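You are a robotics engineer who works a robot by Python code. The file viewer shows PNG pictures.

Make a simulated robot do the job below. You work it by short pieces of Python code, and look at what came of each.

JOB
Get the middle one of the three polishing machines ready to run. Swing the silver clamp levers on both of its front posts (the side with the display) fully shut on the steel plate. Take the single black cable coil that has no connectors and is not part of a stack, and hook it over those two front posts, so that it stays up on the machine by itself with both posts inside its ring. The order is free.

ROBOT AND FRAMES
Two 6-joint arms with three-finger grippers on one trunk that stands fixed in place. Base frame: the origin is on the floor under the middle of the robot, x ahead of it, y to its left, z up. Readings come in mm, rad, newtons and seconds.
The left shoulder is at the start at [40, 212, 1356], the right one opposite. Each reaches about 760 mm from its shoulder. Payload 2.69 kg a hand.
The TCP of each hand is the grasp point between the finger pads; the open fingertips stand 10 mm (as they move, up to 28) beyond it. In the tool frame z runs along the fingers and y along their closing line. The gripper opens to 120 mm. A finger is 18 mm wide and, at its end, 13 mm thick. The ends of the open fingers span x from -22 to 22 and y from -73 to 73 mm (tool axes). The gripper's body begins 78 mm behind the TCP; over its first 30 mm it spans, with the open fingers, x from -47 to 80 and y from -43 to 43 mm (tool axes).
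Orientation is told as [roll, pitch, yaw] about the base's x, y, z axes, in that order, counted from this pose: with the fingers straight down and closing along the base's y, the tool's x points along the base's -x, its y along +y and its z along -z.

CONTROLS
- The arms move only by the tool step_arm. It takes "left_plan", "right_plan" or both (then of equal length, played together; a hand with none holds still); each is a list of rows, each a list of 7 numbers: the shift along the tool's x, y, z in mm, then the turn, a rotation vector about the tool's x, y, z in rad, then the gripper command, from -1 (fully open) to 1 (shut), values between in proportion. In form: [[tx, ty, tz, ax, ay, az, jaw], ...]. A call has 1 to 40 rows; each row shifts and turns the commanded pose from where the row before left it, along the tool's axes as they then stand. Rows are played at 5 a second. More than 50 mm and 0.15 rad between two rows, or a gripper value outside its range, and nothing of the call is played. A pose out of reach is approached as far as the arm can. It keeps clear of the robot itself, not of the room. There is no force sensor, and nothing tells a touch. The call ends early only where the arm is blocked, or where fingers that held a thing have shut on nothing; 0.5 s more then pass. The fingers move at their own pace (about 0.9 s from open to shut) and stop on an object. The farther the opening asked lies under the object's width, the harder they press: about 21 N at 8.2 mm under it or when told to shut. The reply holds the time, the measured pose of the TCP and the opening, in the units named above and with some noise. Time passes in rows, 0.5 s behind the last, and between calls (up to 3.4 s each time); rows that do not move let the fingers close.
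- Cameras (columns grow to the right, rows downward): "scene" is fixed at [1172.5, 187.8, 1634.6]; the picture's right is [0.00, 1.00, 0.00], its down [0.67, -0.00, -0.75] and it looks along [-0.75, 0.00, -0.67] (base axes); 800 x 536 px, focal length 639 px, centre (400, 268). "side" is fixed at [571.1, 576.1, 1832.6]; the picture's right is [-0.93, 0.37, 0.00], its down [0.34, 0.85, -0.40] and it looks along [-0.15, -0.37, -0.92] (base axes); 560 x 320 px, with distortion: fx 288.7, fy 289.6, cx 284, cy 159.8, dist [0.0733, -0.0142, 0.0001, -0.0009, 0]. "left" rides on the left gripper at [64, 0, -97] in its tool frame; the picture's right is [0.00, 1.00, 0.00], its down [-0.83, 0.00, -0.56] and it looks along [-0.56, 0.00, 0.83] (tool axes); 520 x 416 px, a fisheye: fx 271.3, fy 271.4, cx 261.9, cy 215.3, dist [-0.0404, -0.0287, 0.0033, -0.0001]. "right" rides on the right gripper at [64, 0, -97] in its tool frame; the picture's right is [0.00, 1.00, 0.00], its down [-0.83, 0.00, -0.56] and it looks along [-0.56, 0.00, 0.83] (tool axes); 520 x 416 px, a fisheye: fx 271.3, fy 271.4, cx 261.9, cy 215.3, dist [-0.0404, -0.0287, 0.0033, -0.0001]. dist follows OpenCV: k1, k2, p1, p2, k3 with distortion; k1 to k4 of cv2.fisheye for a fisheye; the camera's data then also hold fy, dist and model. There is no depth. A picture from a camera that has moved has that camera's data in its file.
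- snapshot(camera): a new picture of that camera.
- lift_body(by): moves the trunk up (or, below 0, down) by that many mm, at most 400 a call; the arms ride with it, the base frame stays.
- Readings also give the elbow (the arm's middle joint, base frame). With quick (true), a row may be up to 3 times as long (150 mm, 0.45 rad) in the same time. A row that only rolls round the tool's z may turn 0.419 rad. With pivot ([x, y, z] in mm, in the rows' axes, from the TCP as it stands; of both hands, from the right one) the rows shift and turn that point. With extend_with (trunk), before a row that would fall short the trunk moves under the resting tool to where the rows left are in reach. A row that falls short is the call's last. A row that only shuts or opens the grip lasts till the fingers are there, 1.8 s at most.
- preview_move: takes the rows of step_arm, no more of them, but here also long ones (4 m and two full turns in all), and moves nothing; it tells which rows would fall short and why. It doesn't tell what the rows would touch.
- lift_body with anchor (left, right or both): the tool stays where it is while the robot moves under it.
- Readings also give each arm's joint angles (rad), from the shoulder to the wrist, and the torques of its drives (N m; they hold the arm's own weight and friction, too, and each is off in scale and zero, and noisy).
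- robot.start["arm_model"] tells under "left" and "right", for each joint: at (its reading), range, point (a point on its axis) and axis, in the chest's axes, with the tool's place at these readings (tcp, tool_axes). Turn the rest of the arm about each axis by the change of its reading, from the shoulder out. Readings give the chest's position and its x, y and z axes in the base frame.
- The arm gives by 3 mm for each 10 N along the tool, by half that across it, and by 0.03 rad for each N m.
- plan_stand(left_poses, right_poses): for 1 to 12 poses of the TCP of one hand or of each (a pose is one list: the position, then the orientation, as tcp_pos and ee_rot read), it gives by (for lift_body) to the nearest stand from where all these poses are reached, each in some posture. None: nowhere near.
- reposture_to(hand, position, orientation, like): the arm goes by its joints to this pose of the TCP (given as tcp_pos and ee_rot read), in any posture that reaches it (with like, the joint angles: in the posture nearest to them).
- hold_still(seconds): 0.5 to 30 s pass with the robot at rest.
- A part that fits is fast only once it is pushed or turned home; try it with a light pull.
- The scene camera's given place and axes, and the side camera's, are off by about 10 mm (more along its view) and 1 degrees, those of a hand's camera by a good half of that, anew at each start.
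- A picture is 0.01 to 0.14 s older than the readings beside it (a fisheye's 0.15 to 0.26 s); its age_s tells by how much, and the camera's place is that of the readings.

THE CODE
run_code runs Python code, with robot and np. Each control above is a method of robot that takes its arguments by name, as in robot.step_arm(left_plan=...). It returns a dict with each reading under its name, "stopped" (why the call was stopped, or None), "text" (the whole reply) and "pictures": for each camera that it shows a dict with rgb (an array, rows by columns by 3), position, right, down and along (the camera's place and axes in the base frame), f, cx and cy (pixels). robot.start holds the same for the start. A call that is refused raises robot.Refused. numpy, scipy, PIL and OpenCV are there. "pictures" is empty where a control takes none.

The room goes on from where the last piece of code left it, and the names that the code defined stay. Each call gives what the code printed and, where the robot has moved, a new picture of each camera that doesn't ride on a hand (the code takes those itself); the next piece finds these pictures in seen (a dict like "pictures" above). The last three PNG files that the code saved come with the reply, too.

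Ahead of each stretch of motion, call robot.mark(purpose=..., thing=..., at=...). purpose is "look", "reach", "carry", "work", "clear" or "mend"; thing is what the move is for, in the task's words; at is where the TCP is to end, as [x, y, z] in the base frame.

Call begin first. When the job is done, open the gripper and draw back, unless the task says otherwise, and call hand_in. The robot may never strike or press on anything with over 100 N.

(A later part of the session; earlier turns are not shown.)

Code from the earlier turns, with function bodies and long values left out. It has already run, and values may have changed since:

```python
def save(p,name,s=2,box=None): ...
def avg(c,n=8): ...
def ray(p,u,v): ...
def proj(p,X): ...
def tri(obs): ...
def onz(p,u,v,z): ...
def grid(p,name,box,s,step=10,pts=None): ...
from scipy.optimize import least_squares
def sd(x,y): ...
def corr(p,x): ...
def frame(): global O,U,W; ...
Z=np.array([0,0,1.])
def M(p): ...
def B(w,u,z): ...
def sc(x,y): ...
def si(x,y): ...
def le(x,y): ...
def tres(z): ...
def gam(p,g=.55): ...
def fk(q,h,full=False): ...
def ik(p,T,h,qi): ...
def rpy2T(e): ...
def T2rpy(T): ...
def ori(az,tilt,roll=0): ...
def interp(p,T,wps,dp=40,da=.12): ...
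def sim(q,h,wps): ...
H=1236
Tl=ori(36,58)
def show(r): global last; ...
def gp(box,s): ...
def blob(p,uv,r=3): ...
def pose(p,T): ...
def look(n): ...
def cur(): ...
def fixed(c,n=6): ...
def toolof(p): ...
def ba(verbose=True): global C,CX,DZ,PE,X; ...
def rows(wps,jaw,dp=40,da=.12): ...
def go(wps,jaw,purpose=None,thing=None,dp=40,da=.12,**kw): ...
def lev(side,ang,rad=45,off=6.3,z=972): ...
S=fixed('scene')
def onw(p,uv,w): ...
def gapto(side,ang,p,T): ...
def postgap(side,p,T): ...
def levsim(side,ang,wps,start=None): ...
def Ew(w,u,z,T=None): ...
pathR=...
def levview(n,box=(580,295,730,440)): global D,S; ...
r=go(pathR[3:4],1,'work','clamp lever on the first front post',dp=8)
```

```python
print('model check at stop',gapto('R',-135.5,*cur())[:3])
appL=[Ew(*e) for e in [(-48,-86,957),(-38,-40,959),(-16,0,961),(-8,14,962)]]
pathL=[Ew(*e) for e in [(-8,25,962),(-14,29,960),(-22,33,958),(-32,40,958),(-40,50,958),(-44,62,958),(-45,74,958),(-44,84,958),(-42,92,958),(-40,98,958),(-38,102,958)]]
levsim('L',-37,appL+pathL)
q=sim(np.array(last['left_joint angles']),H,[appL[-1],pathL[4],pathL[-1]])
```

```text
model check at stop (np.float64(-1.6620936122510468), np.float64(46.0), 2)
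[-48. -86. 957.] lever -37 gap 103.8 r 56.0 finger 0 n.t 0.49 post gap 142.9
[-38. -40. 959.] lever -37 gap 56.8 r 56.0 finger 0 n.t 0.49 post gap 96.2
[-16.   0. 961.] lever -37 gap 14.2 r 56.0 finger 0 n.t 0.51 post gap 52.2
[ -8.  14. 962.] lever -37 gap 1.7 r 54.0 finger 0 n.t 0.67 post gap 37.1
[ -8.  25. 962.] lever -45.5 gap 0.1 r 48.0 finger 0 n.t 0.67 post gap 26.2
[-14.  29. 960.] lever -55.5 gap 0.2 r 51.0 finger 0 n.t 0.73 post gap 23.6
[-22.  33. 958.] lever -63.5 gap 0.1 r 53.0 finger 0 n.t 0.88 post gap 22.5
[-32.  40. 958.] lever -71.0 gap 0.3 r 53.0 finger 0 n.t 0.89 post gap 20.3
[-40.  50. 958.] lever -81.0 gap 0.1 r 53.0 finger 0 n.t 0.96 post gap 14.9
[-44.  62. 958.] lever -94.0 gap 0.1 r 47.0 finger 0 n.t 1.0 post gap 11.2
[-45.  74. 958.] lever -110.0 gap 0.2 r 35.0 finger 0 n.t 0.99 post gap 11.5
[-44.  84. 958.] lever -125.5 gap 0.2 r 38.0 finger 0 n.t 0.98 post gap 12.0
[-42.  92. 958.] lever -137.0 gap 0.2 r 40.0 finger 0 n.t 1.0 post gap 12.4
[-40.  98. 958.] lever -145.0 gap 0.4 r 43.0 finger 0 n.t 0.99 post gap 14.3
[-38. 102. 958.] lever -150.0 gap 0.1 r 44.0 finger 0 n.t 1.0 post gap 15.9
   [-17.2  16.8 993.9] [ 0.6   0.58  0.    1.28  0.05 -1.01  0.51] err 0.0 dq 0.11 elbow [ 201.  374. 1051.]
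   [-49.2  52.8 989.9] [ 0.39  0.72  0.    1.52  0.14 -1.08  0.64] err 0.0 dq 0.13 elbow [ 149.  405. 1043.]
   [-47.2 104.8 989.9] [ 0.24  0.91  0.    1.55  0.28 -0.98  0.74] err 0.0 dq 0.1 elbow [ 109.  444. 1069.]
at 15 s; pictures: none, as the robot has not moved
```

```python
appL=[Ew(*e) for e in [(-47,-86,957),(-38,-45,959),(-20,-10,961),(-9,10,962)]]
pathL=[Ew(*e) for e in [(-7,19,963),(-8,26,962),(-14,31,960),(-22,36,958),(-33,43,958),(-43,51,958),(-50,62,958),(-52,74,958),(-50,85,958),(-47,92,958),(-45,96,958)]]
levsim('L',-37,appL+pathL)
go(appL,1,'reach','clamp lever on the second front post',dp=25)
go(pathL,1,'work','clamp lever on the second front post',dp=9)
levview('l9',(620,265,750,385))
```

```text
[-47. -86. 957.] lever -37 gap 103.7 r 56.0 finger 0 n.t 0.49 post gap 142.7
[-38. -45. 959.] lever -37 gap 61.8 r 56.0 finger 0 n.t 0.49 post gap 101.0
[-20. -10. 961.] lever -37 gap 24.6 r 56.0 finger 0 n.t 0.49 post gap 62.8
[ -9.  10. 962.] lever -37 gap 4.7 r 56.0 finger 0 n.t 0.66 post gap 41.2
[ -7.  19. 963.] lever -38.0 gap 0.2 r 51.0 finger 0 n.t 0.64 post gap 32.1
[ -8.  26. 962.] lever -46.5 gap 0.0 r 47.0 finger 0 n.t 0.68 post gap 25.2
[-14.  31. 960.] lever -57.5 gap 0.1 r 49.0 finger 0 n.t 0.78 post gap 21.7
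[-22.  36. 958.] lever -67.0 gap 0.1 r 53.0 finger 0 n.t 0.89 post gap 19.8
[-33.  43. 958.] lever -74.5 gap 0.4 r 53.0 finger 0 n.t 0.92 post gap 17.7
[-43.  51. 958.] lever -82.0 gap 0.4 r 53.0 finger 0 n.t 0.96 post gap 16.2
[-50.  62. 958.] lever -93.0 gap 0.1 r 47.0 finger 0 n.t 1.0 post gap 16.9
[-52.  74. 958.] lever -107.5 gap 0.0 r 42.0 finger 0 n.t 0.99 post gap 18.5
[-50.  85. 958.] lever -122.5 gap 0.0 r 43.0 finger 0 n.t 1.0 post gap 18.0
[-47.  92. 958.] lever -132.5 gap 0.1 r 44.0 finger 0 n.t 1.0 post gap 16.9
[-45.  96. 958.] lever -138.0 gap 0.0 r 45.0 finger 0 n.t 0.99 post gap 17.0
stopped None t 17.2 tcp [581.5, 532.6, 993.6] [-18.1  12.4 993.6] [-0.007, -1.012, 0.634] gap 0.0
  q [0.606, 0.578, 0.0, 1.286, 0.04, -1.019, 0.515] tau [13.46, 7.5, -0.43, 5.53, -0.56, 0.99, 0.06] chest [0.4, -0.6, 1236.0]
  rows 6 dev wuz [ 0.1 -0.4 -0.3] rot [ 0.002  0.    -0.003]
stopped None t 21.1 tcp [495.0, 569.3, 990.3] [-54.7  99.  990.3] [-0.008, -1.011, 0.633] gap 0.0
  q [0.225, 0.909, 0.0, 1.597, 0.267, -1.012, 0.764] tau [9.82, 11.89, -0.08, 2.86, -1.24, 0.74, 0.02] chest [0.2, -0.8, 1236.0]
  rows 18 dev wuz [-0.4  0.2  0.4] rot [ 0.004  0.001 -0.002]
at 21 s; pictures: scene, side, a.png, b.png, c.png
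```

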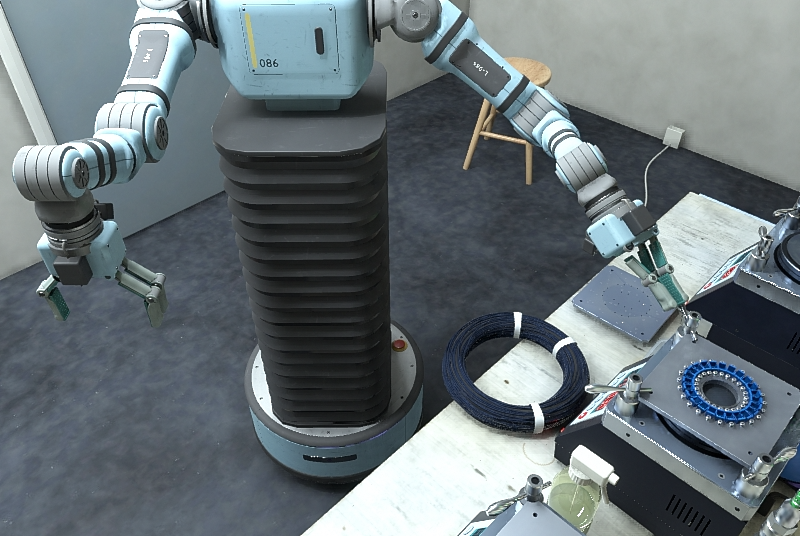

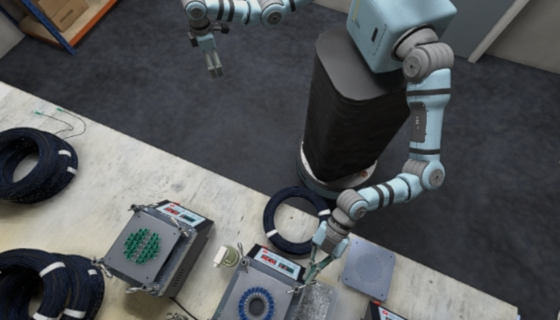

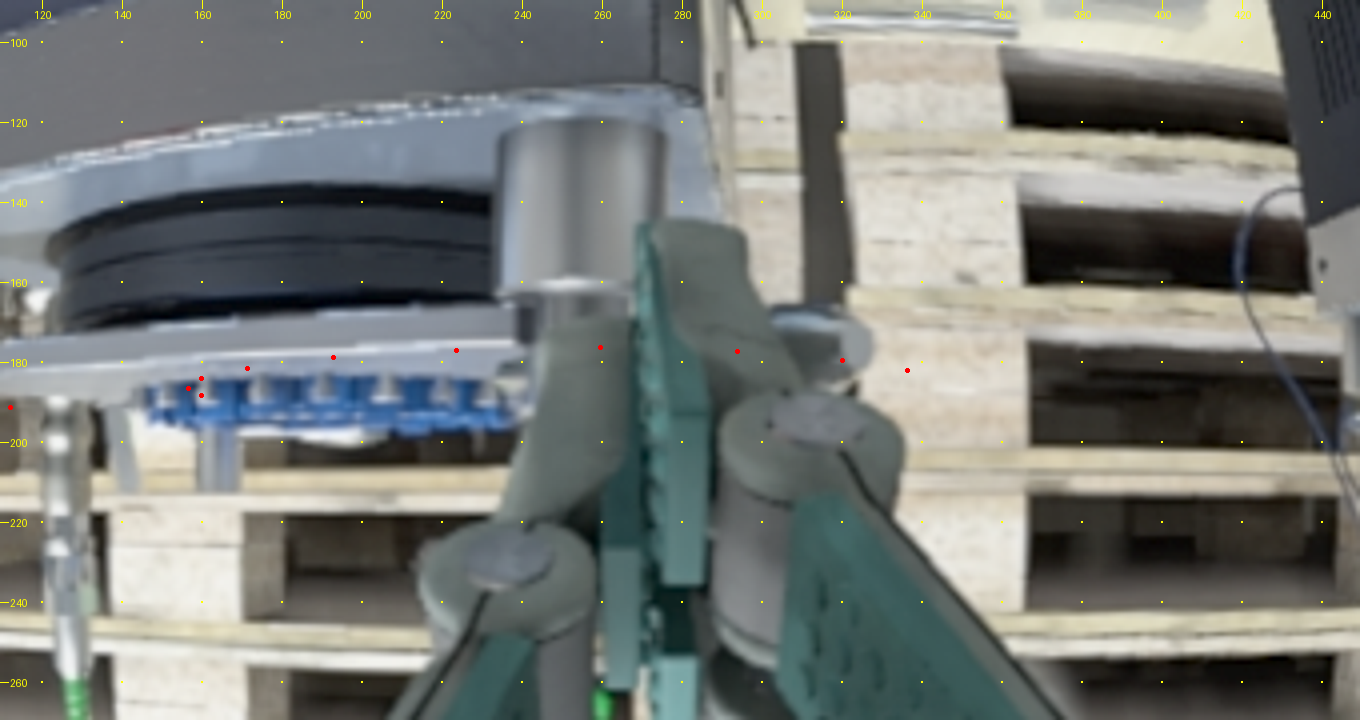

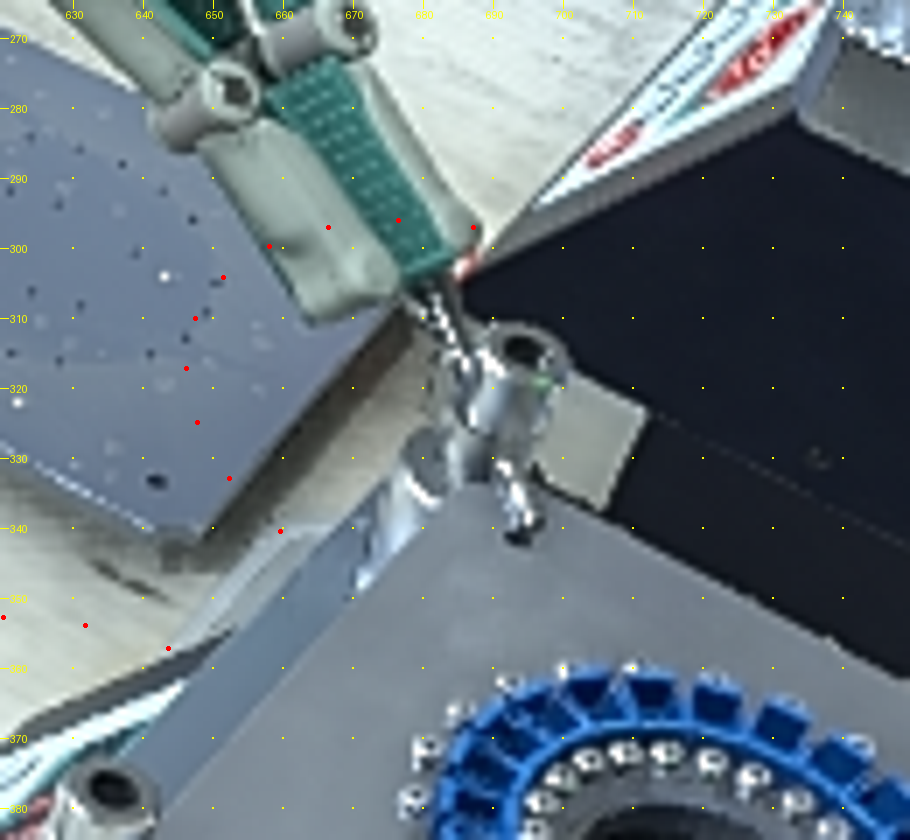

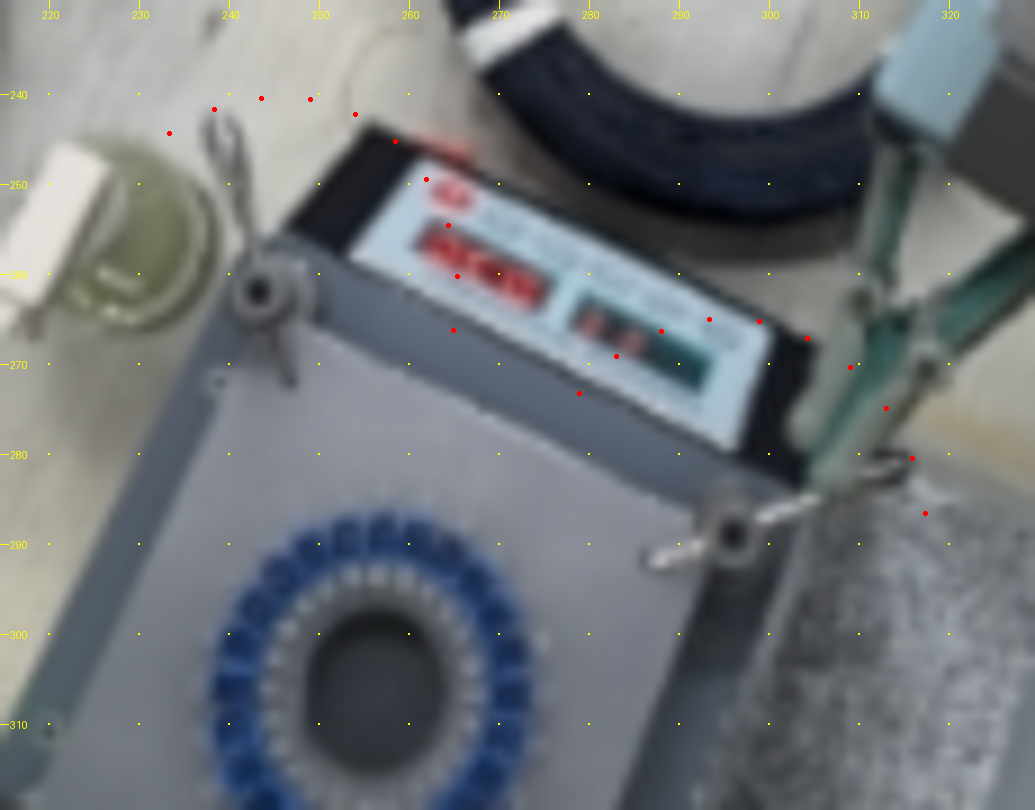

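```python
go([Ew(-43,98.5,958)],1,'work','clamp lever on the second front post',dp=9)
levview('l10',(620,265,750,385))
```

```text
stopped None t 21.6 tcp [495.1, 569.8, 990.4] [-54.2  99.3 990.4] [-0.007, -1.01, 0.637] gap 0.0
  q [0.227, 0.913, 0.0, 1.587, 0.278, -1.005, 0.761] tau [10.04, 14.68, -0.13, 2.87, -2.07, 0.84, 0.03] chest [0.9, -1.7, 1236.2]
  rows 1 dev wuz [-2.  -2.1  0.5] rot [-0.     0.002 -0.005]
at 22 s; pictures: scene, side, a.png, b.png, c.png
```

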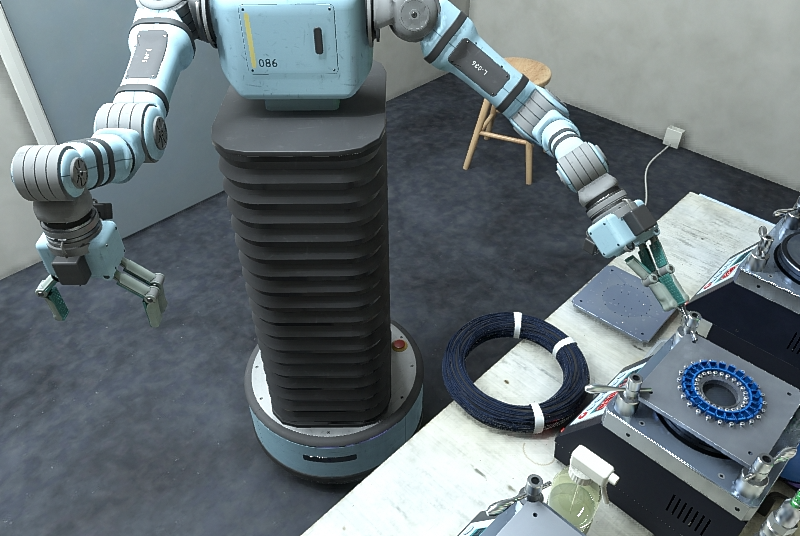

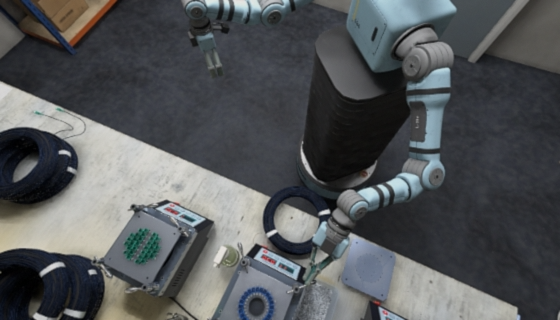

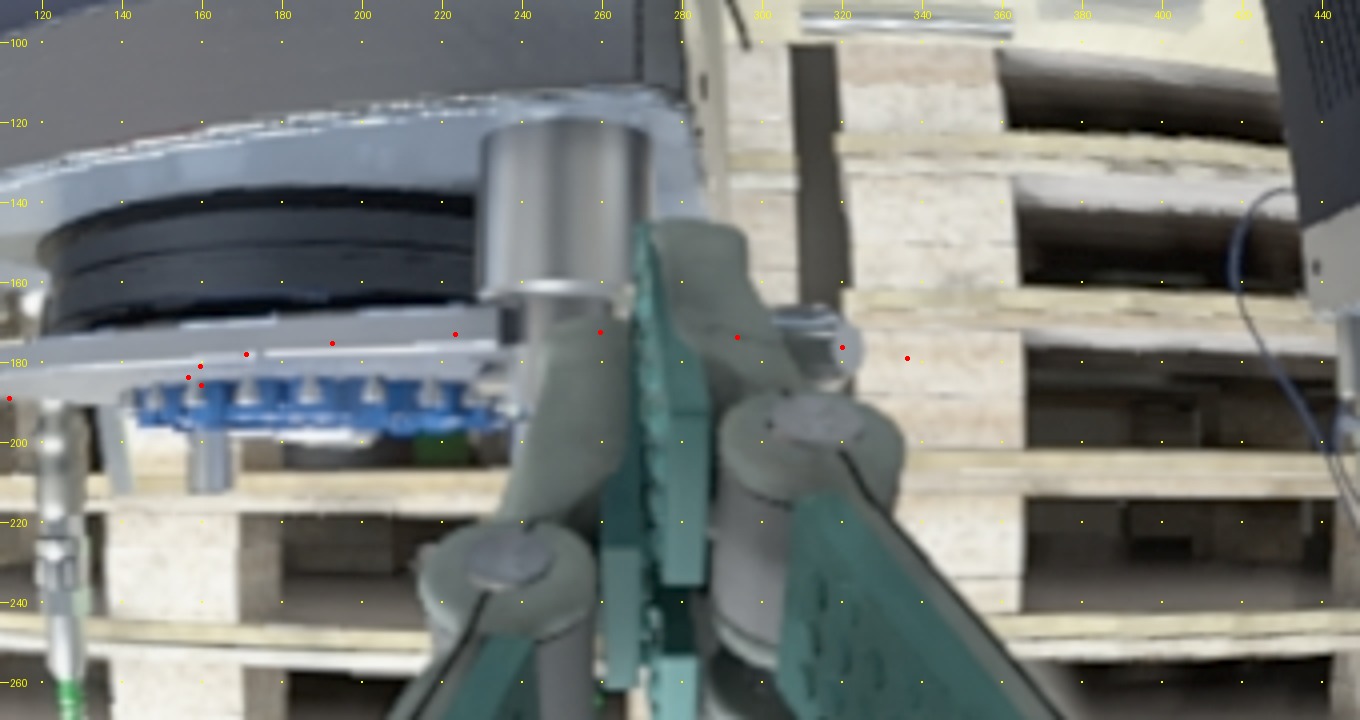

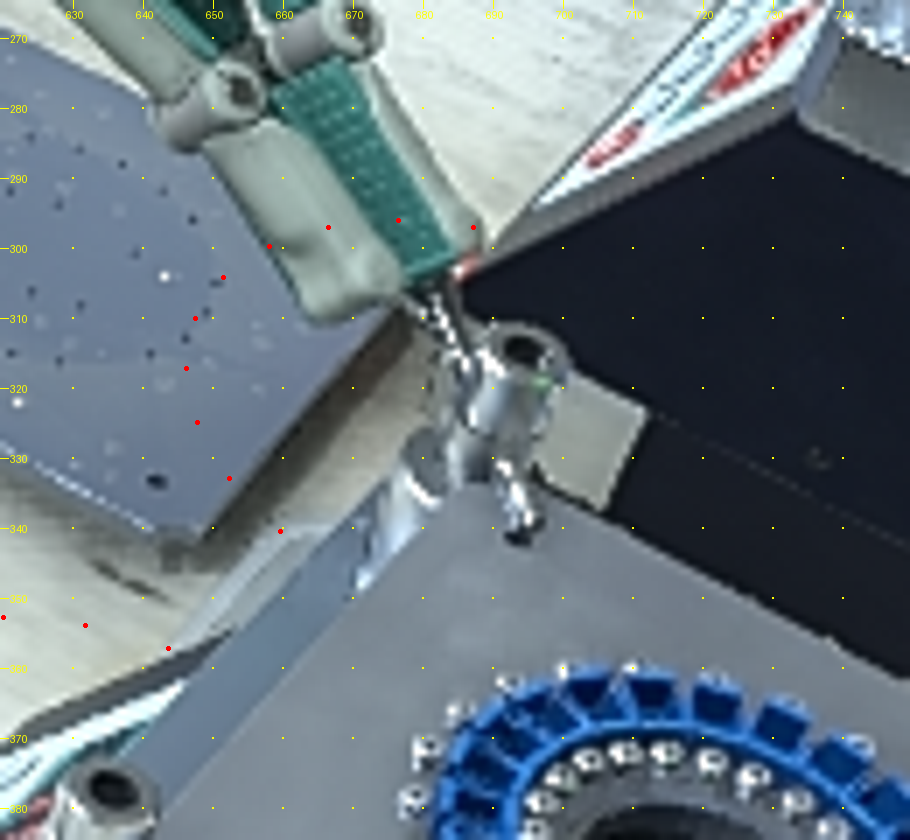

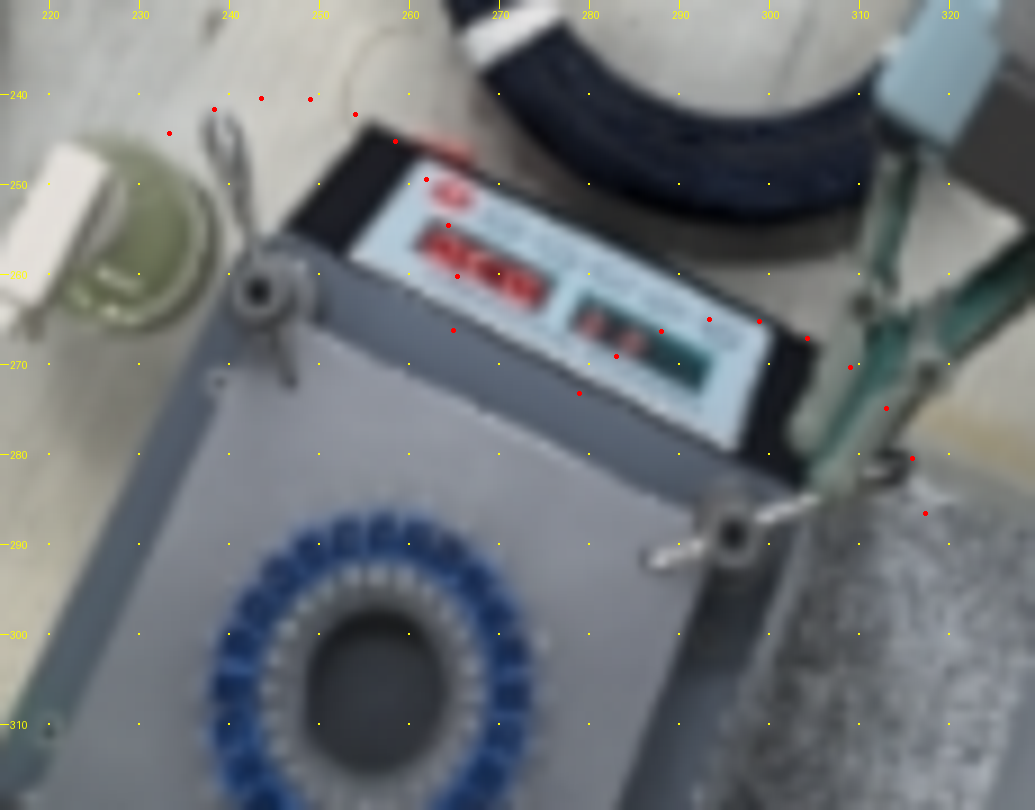

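```python
from scipy.ndimage import map_coordinates, gaussian_filter
ANG=np.linspace(0,2*np.pi,720,endpoint=False)
def edges(p,c,R,r,Rm=np.eye(3),span=9,thr=25,n=72):
    g=gaussian_filter(p['rgb'].astype(float).mean(2),.4);out=[]
    for a in np.linspace(0,2*np.pi,n,endpoint=False):
        e=Rm@np.array([np.cos(a),np.sin(a),0]);t=Rm@np.array([-np.sin(a),np.cos(a),0]);P_=c+R*e
        nn=np.cross(t,P_-p['position']);nn/=np.linalg.norm(nn)
        for s in (1,-1):
            ds=np.linspace(r-span,r+span,73);uv=proj(p,P_+s*ds[:,None]*nn)
            if uv.min()<2 or uv[:,0].max()>g.shape[1]-3 or uv[:,1].max()>g.shape[0]-3: continue
            pr=map_coordinates(g,[uv[:,1],uv[:,0]],order=1);lo,hi=pr[:10].mean(),pr[-10:].mean()
            if hi-lo<thr or lo>85: continue
            i=np.where(pr<(lo+hi)/2)[0].max()
            if 10<i<62: out.append((a,s*nn,uv[i]))
    return out
c0=np.array([453,381.5,769.5])
E_=[(v,)+e for v in ['scene','side','left','l1'] for e in edges(C[v],c0,105,21,thr=10)]
RY=[ray(C[v],*uv) for v,a,nn,uv in E_]
def cres(z,harm=False):
    c=z[:3];R,ar,az,pw=z[3:7];r=[]
    for (v,a,nn,uv),(o,d) in zip(E_,RY):
        e=np.array([np.cos(a),np.sin(a),0]);t=np.array([-e[1],e[0],0]);n=np.cross(t,d);n/=np.linalg.norm(n);n*=np.sign(n@nn)
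        P_=c+R*e
        if harm: P_=P_+e*(z[7]*np.cos(2*a)+z[8]*np.sin(2*a))+Z*(z[9]*np.cos(a)+z[10]*np.sin(a)+z[11]*np.cos(2*a)+z[12]*np.sin(2*a))
        r.append((o-P_)@n-(abs(ar*(n@e))**pw+abs(az*n[2])**pw)**(1/pw))
    return np.array(r)
s=least_squares(cres,[*c0,105,20,20,2],loss='soft_l1',f_scale=.7);print(len(E_),s.x.round(2),np.median(abs(s.fun)),M(s.x[:3]));coil=s.x
s2=least_squares(cres,[*s.x,0,0,0,0,0,0],args=(True,),loss='soft_l1',f_scale=.7);print(s2.x.round(2),np.median(abs(s2.fun)))
for v in ['scene','side','left','l1']:
    for sg in (1,-1):
        rr=[(round(np.degrees(a)),round(float(f),1)) for (vv,a,nn,uv),f in zip(E_,s.fun) if vv==v and sg*(nn@[np.cos(a),np.sin(a),0])>0]
        print(v,sg,rr[::4])
for v,uv in [('scene',sc(575,350)),('scene',sc(0,845)),('side',si(0,103))]: print('edge',M(onz(C[v],*uv,750.9)))
q=gam(C['l1'],.5);grid(q,'a.png',(150,100,310,250),8,20)
```

```text
483 [453.74 382.1  769.14 104.59  20.4   25.74   2.09] 0.6648984306228236 [-214.6   -6.7  769.1]
[453.72 382.16 768.64 104.67  20.35  24.37   1.95  -0.1    0.25   0.27  -0.62   0.67  -0.49] 0.6446215883666646
scene 1 [(0, 1.9), (60, 1.9), (80, 0.7), (100, -0.2), (130, -1.9), (155, -1.1), (180, 1.2), (200, -0.0), (300, -0.4), (320, -0.3), (340, -0.8)]
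scene -1 [(0, -1.1), (30, 0.0), (50, 1.7), (70, 0.9), (90, 1.2), (110, 0.8), (135, 0.4), (155, -0.1), (185, 0.0), (205, -0.4), (225, 1.0), (305, -0.0), (325, 0.5), (345, -0.9)]
side 1 [(0, -0.8), (30, -0.5), (50, -0.0), (70, 3.4), (90, 1.4), (110, 0.4), (140, -0.5), (205, 0.9), (230, 7.1), (260, -0.8), (280, -1.0), (300, -2.0), (320, -1.0), (340, -1.2)]
side -1 [(0, 0.2), (30, 0.9), (50, 0.6), (70, -0.5), (90, -1.2), (110, -0.7), (140, 0.7), (160, 1.6), (200, 2.7), (220, 1.4), (240, -0.3), (260, -1.1), (280, -0.8), (300, 0.9), (320, 0.6), (340, 0.4)]
left 1 [(0, 0.6), (30, 0.3), (50, -1.1), (70, 1.3), (90, 1.4), (120, -0.4), (140, -0.4), (160, -0.4), (190, -0.3), (210, -0.8), (230, -0.8), (250, -0.5), (270, -1.5), (290, -0.5), (310, 1.4), (330, 1.4), (350, 0.7)]
left -1 [(0, 0.9), (30, -1.0), (50, -0.4), (70, 0.3), (90, -1.3), (120, -0.2), (140, 0.7), (160, -0.2), (195, -5.5), (215, -1.0), (235, -0.5), (255, 0.3), (275, -0.8), (295, 1.4), (315, -0.5), (335, -0.4), (355, 0.1)]
l1 1 [(0, 1.0), (30, -1.2), (50, -1.2), (70, -0.2), (90, 1.3), (115, -2.8), (135, -0.3), (155, -0.6), (185, 0.8), (205, 0.4), (225, -0.3), (245, 0.0), (265, -0.4), (285, -0.2), (305, 1.5), (325, 1.0), (345, 0.1)]
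l1 -1 [(0, 2.3), (30, -0.2), (50, -0.2), (70, 1.2), (90, -1.0), (120, 0.3), (140, 0.3), (160, -0.5), (190, -4.3), (210, -3.6), (230, -0.6), (250, -0.4), (270, -1.5), (290, 0.3), (310, -0.8), (330, -0.3), (350, 2.9)]
edge [-256.3  143.4  750.9]
edge [-255.1 -176.9  750.9]
edge [-253.1 -222.9  750.9]
at 22 s; pictures: a.png
```

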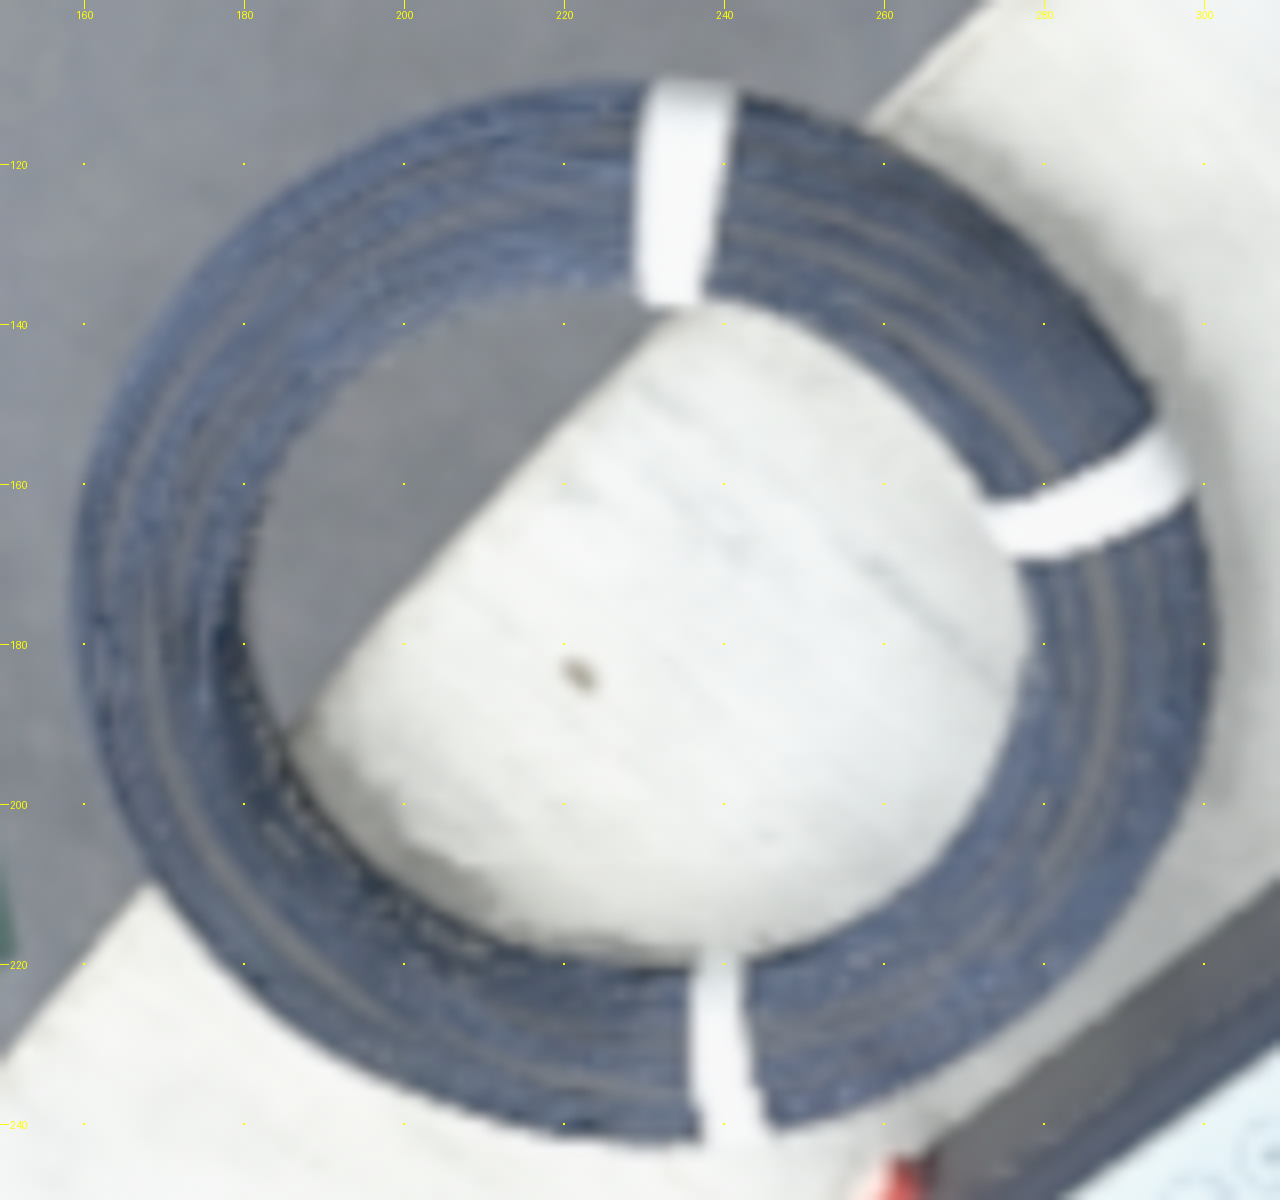

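```python
cc=coil[:3].copy();RC=104.6
def dirv(az): return np.array([np.cos(np.radians(az)),np.sin(np.radians(az)),0])
qn=np.array(last['left_joint angles'])
for az,tilt,roll in [(15,90,-90),(15,90,90),(25,90,90),(5,90,-90),(15,75,-90),(20,60,-90),(20,45,-90)]:
    print(az,tilt,roll)
    Tc=ori(az,tilt,roll);pg=cc-RC*dirv(az);Tp=ori(25,tilt,roll);pp=B(0,0,997)-RC*dirv(25)
    sim(qn,H,[(B(-130,80,980),Tl),(B(-300,40,880),ori(az,60,roll)),(pg-55*Tc[:,2],Tc),(pg,Tc),(pg+[0,0,130],Tc),(pg+[30,10,270],Tc),(pp+[0,0,40],Tp),(pp,Tp)])
```

```text
15 90 -90
   [-130.   80.  980.] [ 0.02  0.9   0.    1.94  0.12 -1.2   0.98] err 0.0 dq 0.19 elbow [  71.  441. 1054.]
   [-300.   40.  880.] [-0.51  0.57  0.    2.19 -0.24 -0.79  2.45] err 0.0 dq 0.14 elbow [ -56.  369. 1006.]
   [-354.    70.9  769.1] [-0.58  0.21  0.    1.82 -1.2  -0.35  3.  ] err 84.5 dq 0.48 elbow [-94. 273. 981.]
   [-306.    44.2  769.1] [-0.43  0.25  0.    1.7  -1.15 -0.32  3.  ] err 80.1 dq 0.08 elbow [-53. 285. 966.]
   [-306.    44.2  899.1] [-0.55  0.34  0.    2.06 -1.13 -0.47  3.  ] err 65.4 dq 0.1 elbow [-82. 310. 986.]
   [-277.5   30.5 1039.1] [-0.54  0.75  0.    2.38 -0.84 -0.79  3.  ] err 23.0 dq 0.15 elbow [ -46.  412. 1038.]
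   [ -98.8   34.2 1037. ] [ 0.01  0.75  0.    1.76 -0.58 -0.58  2.87] err 1.4 dq 0.15 elbow [  69.  411. 1022.]
   [-98.8  34.2 997. ] [ 0.01  0.66  0.    1.64 -0.78 -0.48  3.  ] err 0.7 dq 0.2 elbow [  69.  392. 1005.]
15 90 90
   [-130.   80.  980.] [ 0.02  0.9   0.    1.94  0.12 -1.2   0.98] err 0.0 dq 0.19 elbow [  71.  441. 1054.]
   [-300.   40.  880.] [-0.51  0.57  0.    2.19 -0.25 -0.79 -0.69] err 0.0 dq 0.15 elbow [ -56.  369. 1006.]
   [-354.    70.9  769.1] [-0.43  0.18  0.    1.17 -2.69 -0.83  1.42] err 0.0 dq 0.84 elbow [-55. 263. 962.]
   [-306.    44.2  769.1] [-0.28  0.2   0.    1.08 -2.68 -0.77  1.43] err 0.0 dq 0.08 elbow [-13. 271. 952.]
   [-306.    44.2  899.1] [-0.56  0.35  0.    1.88 -1.86 -0.45  0.65] err 0.0 dq 0.28 elbow [-83. 314. 988.]
   [-277.5   30.5 1039.1] [-0.54  0.76  0.    2.38 -0.84 -0.79 -0.13] err 0.0 dq 0.34 elbow [ -47.  413. 1039.]
   [ -98.8   34.2 1037. ] [ 0.01  0.75  0.    1.76 -0.58 -0.58 -0.27] err 0.0 dq 0.15 elbow [  69.  411. 1022.]
   [-98.8  34.2 997. ] [ 0.01  0.66  0.    1.64 -0.8  -0.48 -0.13] err 0.0 dq 0.21 elbow [  68.  392. 1005.]
25 90 90
   [-130.   80.  980.] [ 0.02  0.9   0.    1.94  0.12 -1.2   0.98] err 0.0 dq 0.19 elbow [  71.  441. 1054.]
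   [-300.   40.  880.] [-0.43  0.37  0.    2.2  -0.37 -0.93 -0.72] err 0.0 dq 0.14 elbow [-49. 319. 977.]
   [-365.4   45.6  769.1] [-0.38  0.02  0.    1.19 -2.53 -0.85  1.16] err 0.0 dq 0.65 elbow [-44. 219. 954.]
   [-313.4   27.5  769.1] [-0.24  0.08  0.    1.1  -2.48 -0.79  1.15] err 0.0 dq 0.07 elbow [ -4. 235. 946.]
   [-313.4   27.5  899.1] [-0.49  0.14  0.    1.89 -1.76 -0.51  0.35] err 0.0 dq 0.25 elbow [-72. 251. 966.]
   [-284.9   13.8 1039.1] [-0.37  0.32  0.    2.39 -0.79 -0.79 -0.61] err 0.0 dq 0.3 elbow [-35. 304. 966.]
   [ -98.8   34.2 1037. ] [ 0.01  0.75  0.    1.76 -0.58 -0.58 -0.27] err 0.0 dq 0.16 elbow [  69.  411. 1022.]
   [-98.8  34.2 997. ] [ 0.01  0.66  0.    1.64 -0.8  -0.48 -0.13] err 0.0 dq 0.21 elbow [  68.  392. 1005.]
5 90 -90
   [-130.   80.  980.] [ 0.02  0.9   0.    1.94  0.12 -1.2   0.98] err 0.0 dq 0.19 elbow [  71.  441. 1054.]
   [-300.   40.  880.] [-0.57  0.76  0.    2.15 -0.16 -0.6   2.5 ] err 0.0 dq 0.14 elbow [ -53.  413. 1042.]
   [-338.4   94.   769.1] [-0.6   0.39  0.    1.8  -1.06 -0.25  3.  ] err 94.4 dq 0.37 elbow [-92. 324. 998.]
   [-295.7   59.3  769.1] [-0.45  0.4   0.    1.67 -1.03 -0.18  3.  ] err 88.5 dq 0.08 elbow [-52. 327. 981.]
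   [-295.7   59.3  899.1] [-0.59  0.53  0.    2.07 -0.98 -0.43  3.  ] err 74.0 dq 0.1 elbow [ -77.  361. 1011.]
   [-267.2   45.6 1039.1] [-0.54  0.86  0.    2.37 -0.77 -0.78  3.  ] err 43.9 dq 0.11 elbow [ -35.  435. 1059.]
   [ -98.8   34.2 1037. ] [ 0.01  0.75  0.    1.76 -0.58 -0.58  2.87] err 27.9 dq 0.15 elbow [  69.  411. 1022.]
   [-98.8  34.2 997. ] [ 0.01  0.66  0.    1.64 -0.78 -0.48  3.  ] err 0.7 dq 0.2 elbow [  69.  392. 1005.]
15 75 -90
   [-130.   80.  980.] [ 0.02  0.9   0.    1.94  0.12 -1.2   0.98] err 0.0 dq 0.19 elbow [  71.  441. 1054.]
   [-300.   40.  880.] [-0.51  0.57  0.    2.19 -0.24 -0.79  2.45] err 0.0 dq 0.14 elbow [ -56.  369. 1006.]
   [-352.4   70.   783.4] [-0.61  0.26  0.    1.84 -1.11 -0.34  3.  ] err 33.2 dq 0.48 elbow [-100.  288.  988.]
   [-306.    44.2  769.1] [-0.43  0.28  0.    1.66 -1.07 -0.29  3.  ] err 30.8 dq 0.09 elbow [-54. 294. 969.]
   [-306.    44.2  899.1] [-0.6   0.48  0.    2.12 -0.82 -0.52  2.87] err 18.8 dq 0.17 elbow [ -84.  346. 1005.]
   [-277.5   30.5 1039.1] [-0.5   1.04  0.    2.51 -0.37 -1.08  2.91] err 3.1 dq 0.19 elbow [  -8.  465. 1093.]
   [ -98.8   34.2 1037. ] [ 0.08  0.86  0.    1.86 -0.02 -0.84  2.5 ] err 0.0 dq 0.15 elbow [  82.  435. 1048.]
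   [-98.8  34.2 997. ] [ 0.05  0.77  0.    1.77 -0.12 -0.73  2.51] err 0.0 dq 0.11 elbow [  77.  417. 1028.]
20 60 -90
   [-130.   80.  980.] [ 0.02  0.9   0.    1.94  0.12 -1.2   0.98] err 0.0 dq 0.19 elbow [  71.  441. 1054.]
   [-300.   40.  880.] [-0.47  0.47  0.    2.2  -0.3  -0.87  2.43] err 0.0 dq 0.13 elbow [-54. 345. 990.]
   [-353.5   55.5  796.6] [-0.59  0.23  0.    1.96 -0.65 -0.51  2.58] err 0.0 dq 0.14 elbow [-96. 280. 984.]
   [-310.1   36.   769.1] [-0.41  0.25  0.    1.74 -0.62 -0.45  2.58] err 0.0 dq 0.12 elbow [-49. 284. 965.]
   [-310.1   36.   899.1] [-0.47  0.46  0.    2.29 -0.29 -0.95  2.4 ] err 0.0 dq 0.16 elbow [-56. 342. 990.]
   [-281.6   22.3 1039.1] [-0.1   0.88  0.    2.51  0.15 -1.46  2.51] err 18.9 dq 0.16 elbow [  48.  438. 1048.]
   [ -98.8   34.2 1037. ] [ 0.25  0.9   0.    1.84  0.34 -1.13  2.25] err 0.0 dq 0.17 elbow [ 111.  441. 1066.]
   [-98.8  34.2 997. ] [ 0.19  0.83  0.    1.78  0.27 -1.03  2.25] err 0.0 dq 0.11 elbow [ 103.  429. 1048.]
20 45 -90
   [-130.   80.  980.] [ 0.02  0.9   0.    1.94  0.12 -1.2   0.98] err 0.0 dq 0.19 elbow [  71.  441. 1054.]
   [-300.   40.  880.] [-0.47  0.47  0.    2.2  -0.3  -0.87  2.43] err 0.0 dq 0.13 elbow [-54. 345. 990.]
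   [-345.6   51.9  808. ] [-0.49  0.36  0.    2.13 -0.14 -0.95  2.25] err 0.0 dq 0.06 elbow [-65. 316. 981.]
   [-310.1   36.   769.1] [-0.34  0.33  0.    1.87 -0.12 -0.82  2.2 ] err 0.0 dq 0.13 elbow [-28. 307. 966.]
   [-310.1   36.   899.1] [-0.31  0.59  0.    2.35  0.06 -1.33  2.32] err 0.0 dq 0.14 elbow [ -9. 376. 997.]
   [-281.6   22.3 1039.1] [ 0.16  0.9   0.    2.51  0.52 -1.81  2.48] err 0.0 dq 0.15 elbow [  95.  442. 1061.]
   [ -98.8   34.2 1037. ] [ 0.49  0.84  0.    1.7   0.51 -1.46  2.03] err 0.0 dq 0.19 elbow [ 157.  429. 1076.]
   [-98.8  34.2 997. ] [ 0.41  0.81  0.    1.67  0.47 -1.34  2.04] err 0.0 dq 0.11 elbow [ 145.  423. 1061.]
at 22 s; pictures: none, as the robot has not moved
```

```python
AZ=26
Tc=ori(AZ,90,90);pg=cc-RC*dirv(AZ);zc=Tc[:,2]
w_clear=[Ew(-52,88,959),(B(-110,78,985),ori(35,62,5))]
w_reach=[(B(-200,60,960),ori(33,75,45)),(B(-310,45,910),ori(30,88,85)),(pg-62*zc+[0,0,85],Tc,25),(pg-62*zc+[0,0,25],Tc,25),(pg-50*zc+[0,0,3],Tc,15)]
sim(qn,H,w_clear+w_reach+[(pg,Tc)])
rs=rows(w_clear+w_reach+[(pg,Tc)],0);print(len(rs),robot.preview_move(left_plan=rs)['text'])
```

```text
[-61.2  90.8 990.9] [ 0.23  0.88  0.    1.63  0.24 -1.05  0.77] err 0.0 dq 0.04 elbow [ 109.  438. 1061.]
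   [-110.   78.  985.] [ 0.05  0.88  0.    1.87  0.07 -1.09  0.88] err 0.0 dq 0.13 elbow [  75.  437. 1050.]
   [-200.   60.  960.] [-0.25  0.61  0.    2.1  -0.51 -0.97  0.36] err 0.0 dq 0.09 elbow [  6. 379. 996.]
   [-310.   45.  910.] [-0.5   0.14  0.    1.98 -1.54 -0.58  0.21] err 0.0 dq 0.19 elbow [-76. 252. 968.]
   [-372.9   45.1  854.1] [-0.59  0.    0.    1.74 -2.27 -0.61  0.8 ] err 0.0 dq 0.19 elbow [-101.  213.  977.]
   [-372.9   45.1  794.1] [-0.46  0.    0.    1.38 -2.46 -0.78  1.05] err 0.0 dq 0.13 elbow [-67. 212. 961.]
   [-361.5   41.4  772.1] [-0.37  0.01  0.    1.21 -2.5  -0.84  1.13] err 0.0 dq 0.09 elbow [-42. 216. 953.]
   [-314.    25.8  769.1] [-0.24  0.07  0.    1.1  -2.46 -0.8   1.13] err 0.0 dq 0.07 elbow [ -2. 231. 945.]
28 every row is in reach
at 22 s; pictures: scene, side
```

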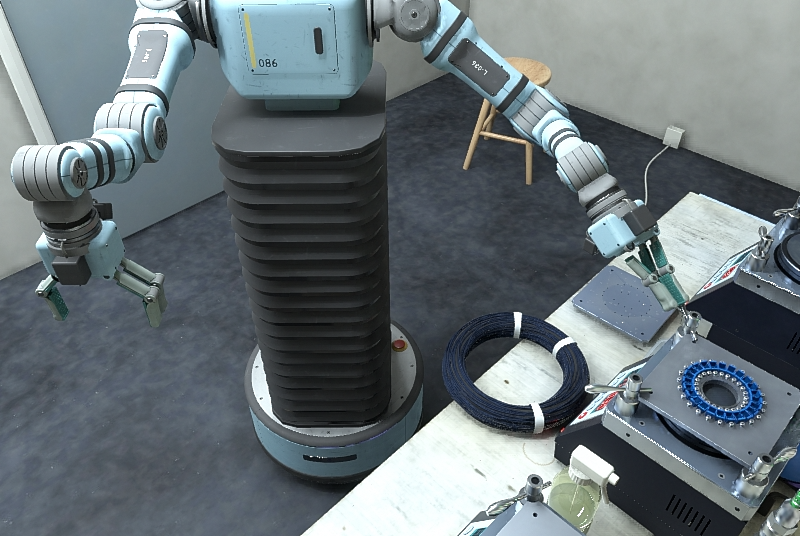

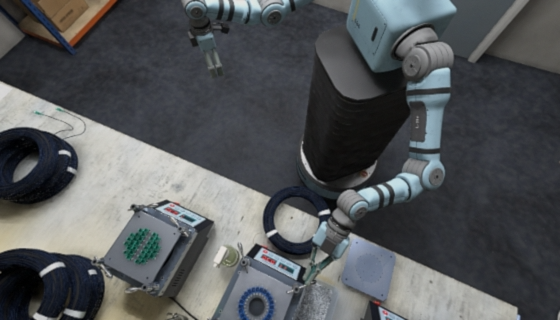

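```python
AZ=21
Tc=ori(AZ,90,90);pg=cc-RC*dirv(AZ);zc=Tc[:,2]
w_reach=[(B(-200,65,960),ori(31,75,45)),(B(-308,55,910),ori(25,88,85),30),(pg-62*zc+[0,0,85],Tc,25),(pg-62*zc+[0,0,25],Tc,25),(pg-50*zc+[0,0,2],Tc,15)]
n0=len(rows(w_clear,0));n=len(rows(w_clear+w_reach,0))
jaw=np.r_[np.ones(n0),np.linspace(1,-.35,8),np.full(n-n0-8,-.35)]
go(w_clear+w_reach,jaw,'reach','black cable coil')
look('c1')
ring=lambda c,R=RC,Rm=np.eye(3),n=36: np.array([c+R*Rm@dirv(a) for a in np.linspace(0,360,n,endpoint=False)])
grid(gam(C['c1'],.6),'a.png',(0,0,520,416),3,20,pts=np.r_[ring(cc+[0,0,18.2]),ring(cc-[0,0,18.2])])
S=fixed('scene');grid(gam(S,.7),'b.png',(380,250,720,450),4,20)
```

```text
stopped None t 27.2 tcp [308.5, 327.4, 773.5] [-356.9   55.1  773.5] [1.577, 0.001, -1.206] gap 81.2
  q [-0.407, 0.093, 0.0, 1.211, -2.58, -0.822, 1.253] tau [0.47, 2.06, -0.45, 4.5, -0.32, -1.44, 0.08] chest [-0.3, -0.2, 1235.5]
  rows 26 dev wuz [-0.2  1.1  2.4] rot [-0.006 -0.002  0.001]
at 27 s; pictures: scene, side, a.png, b.png
```

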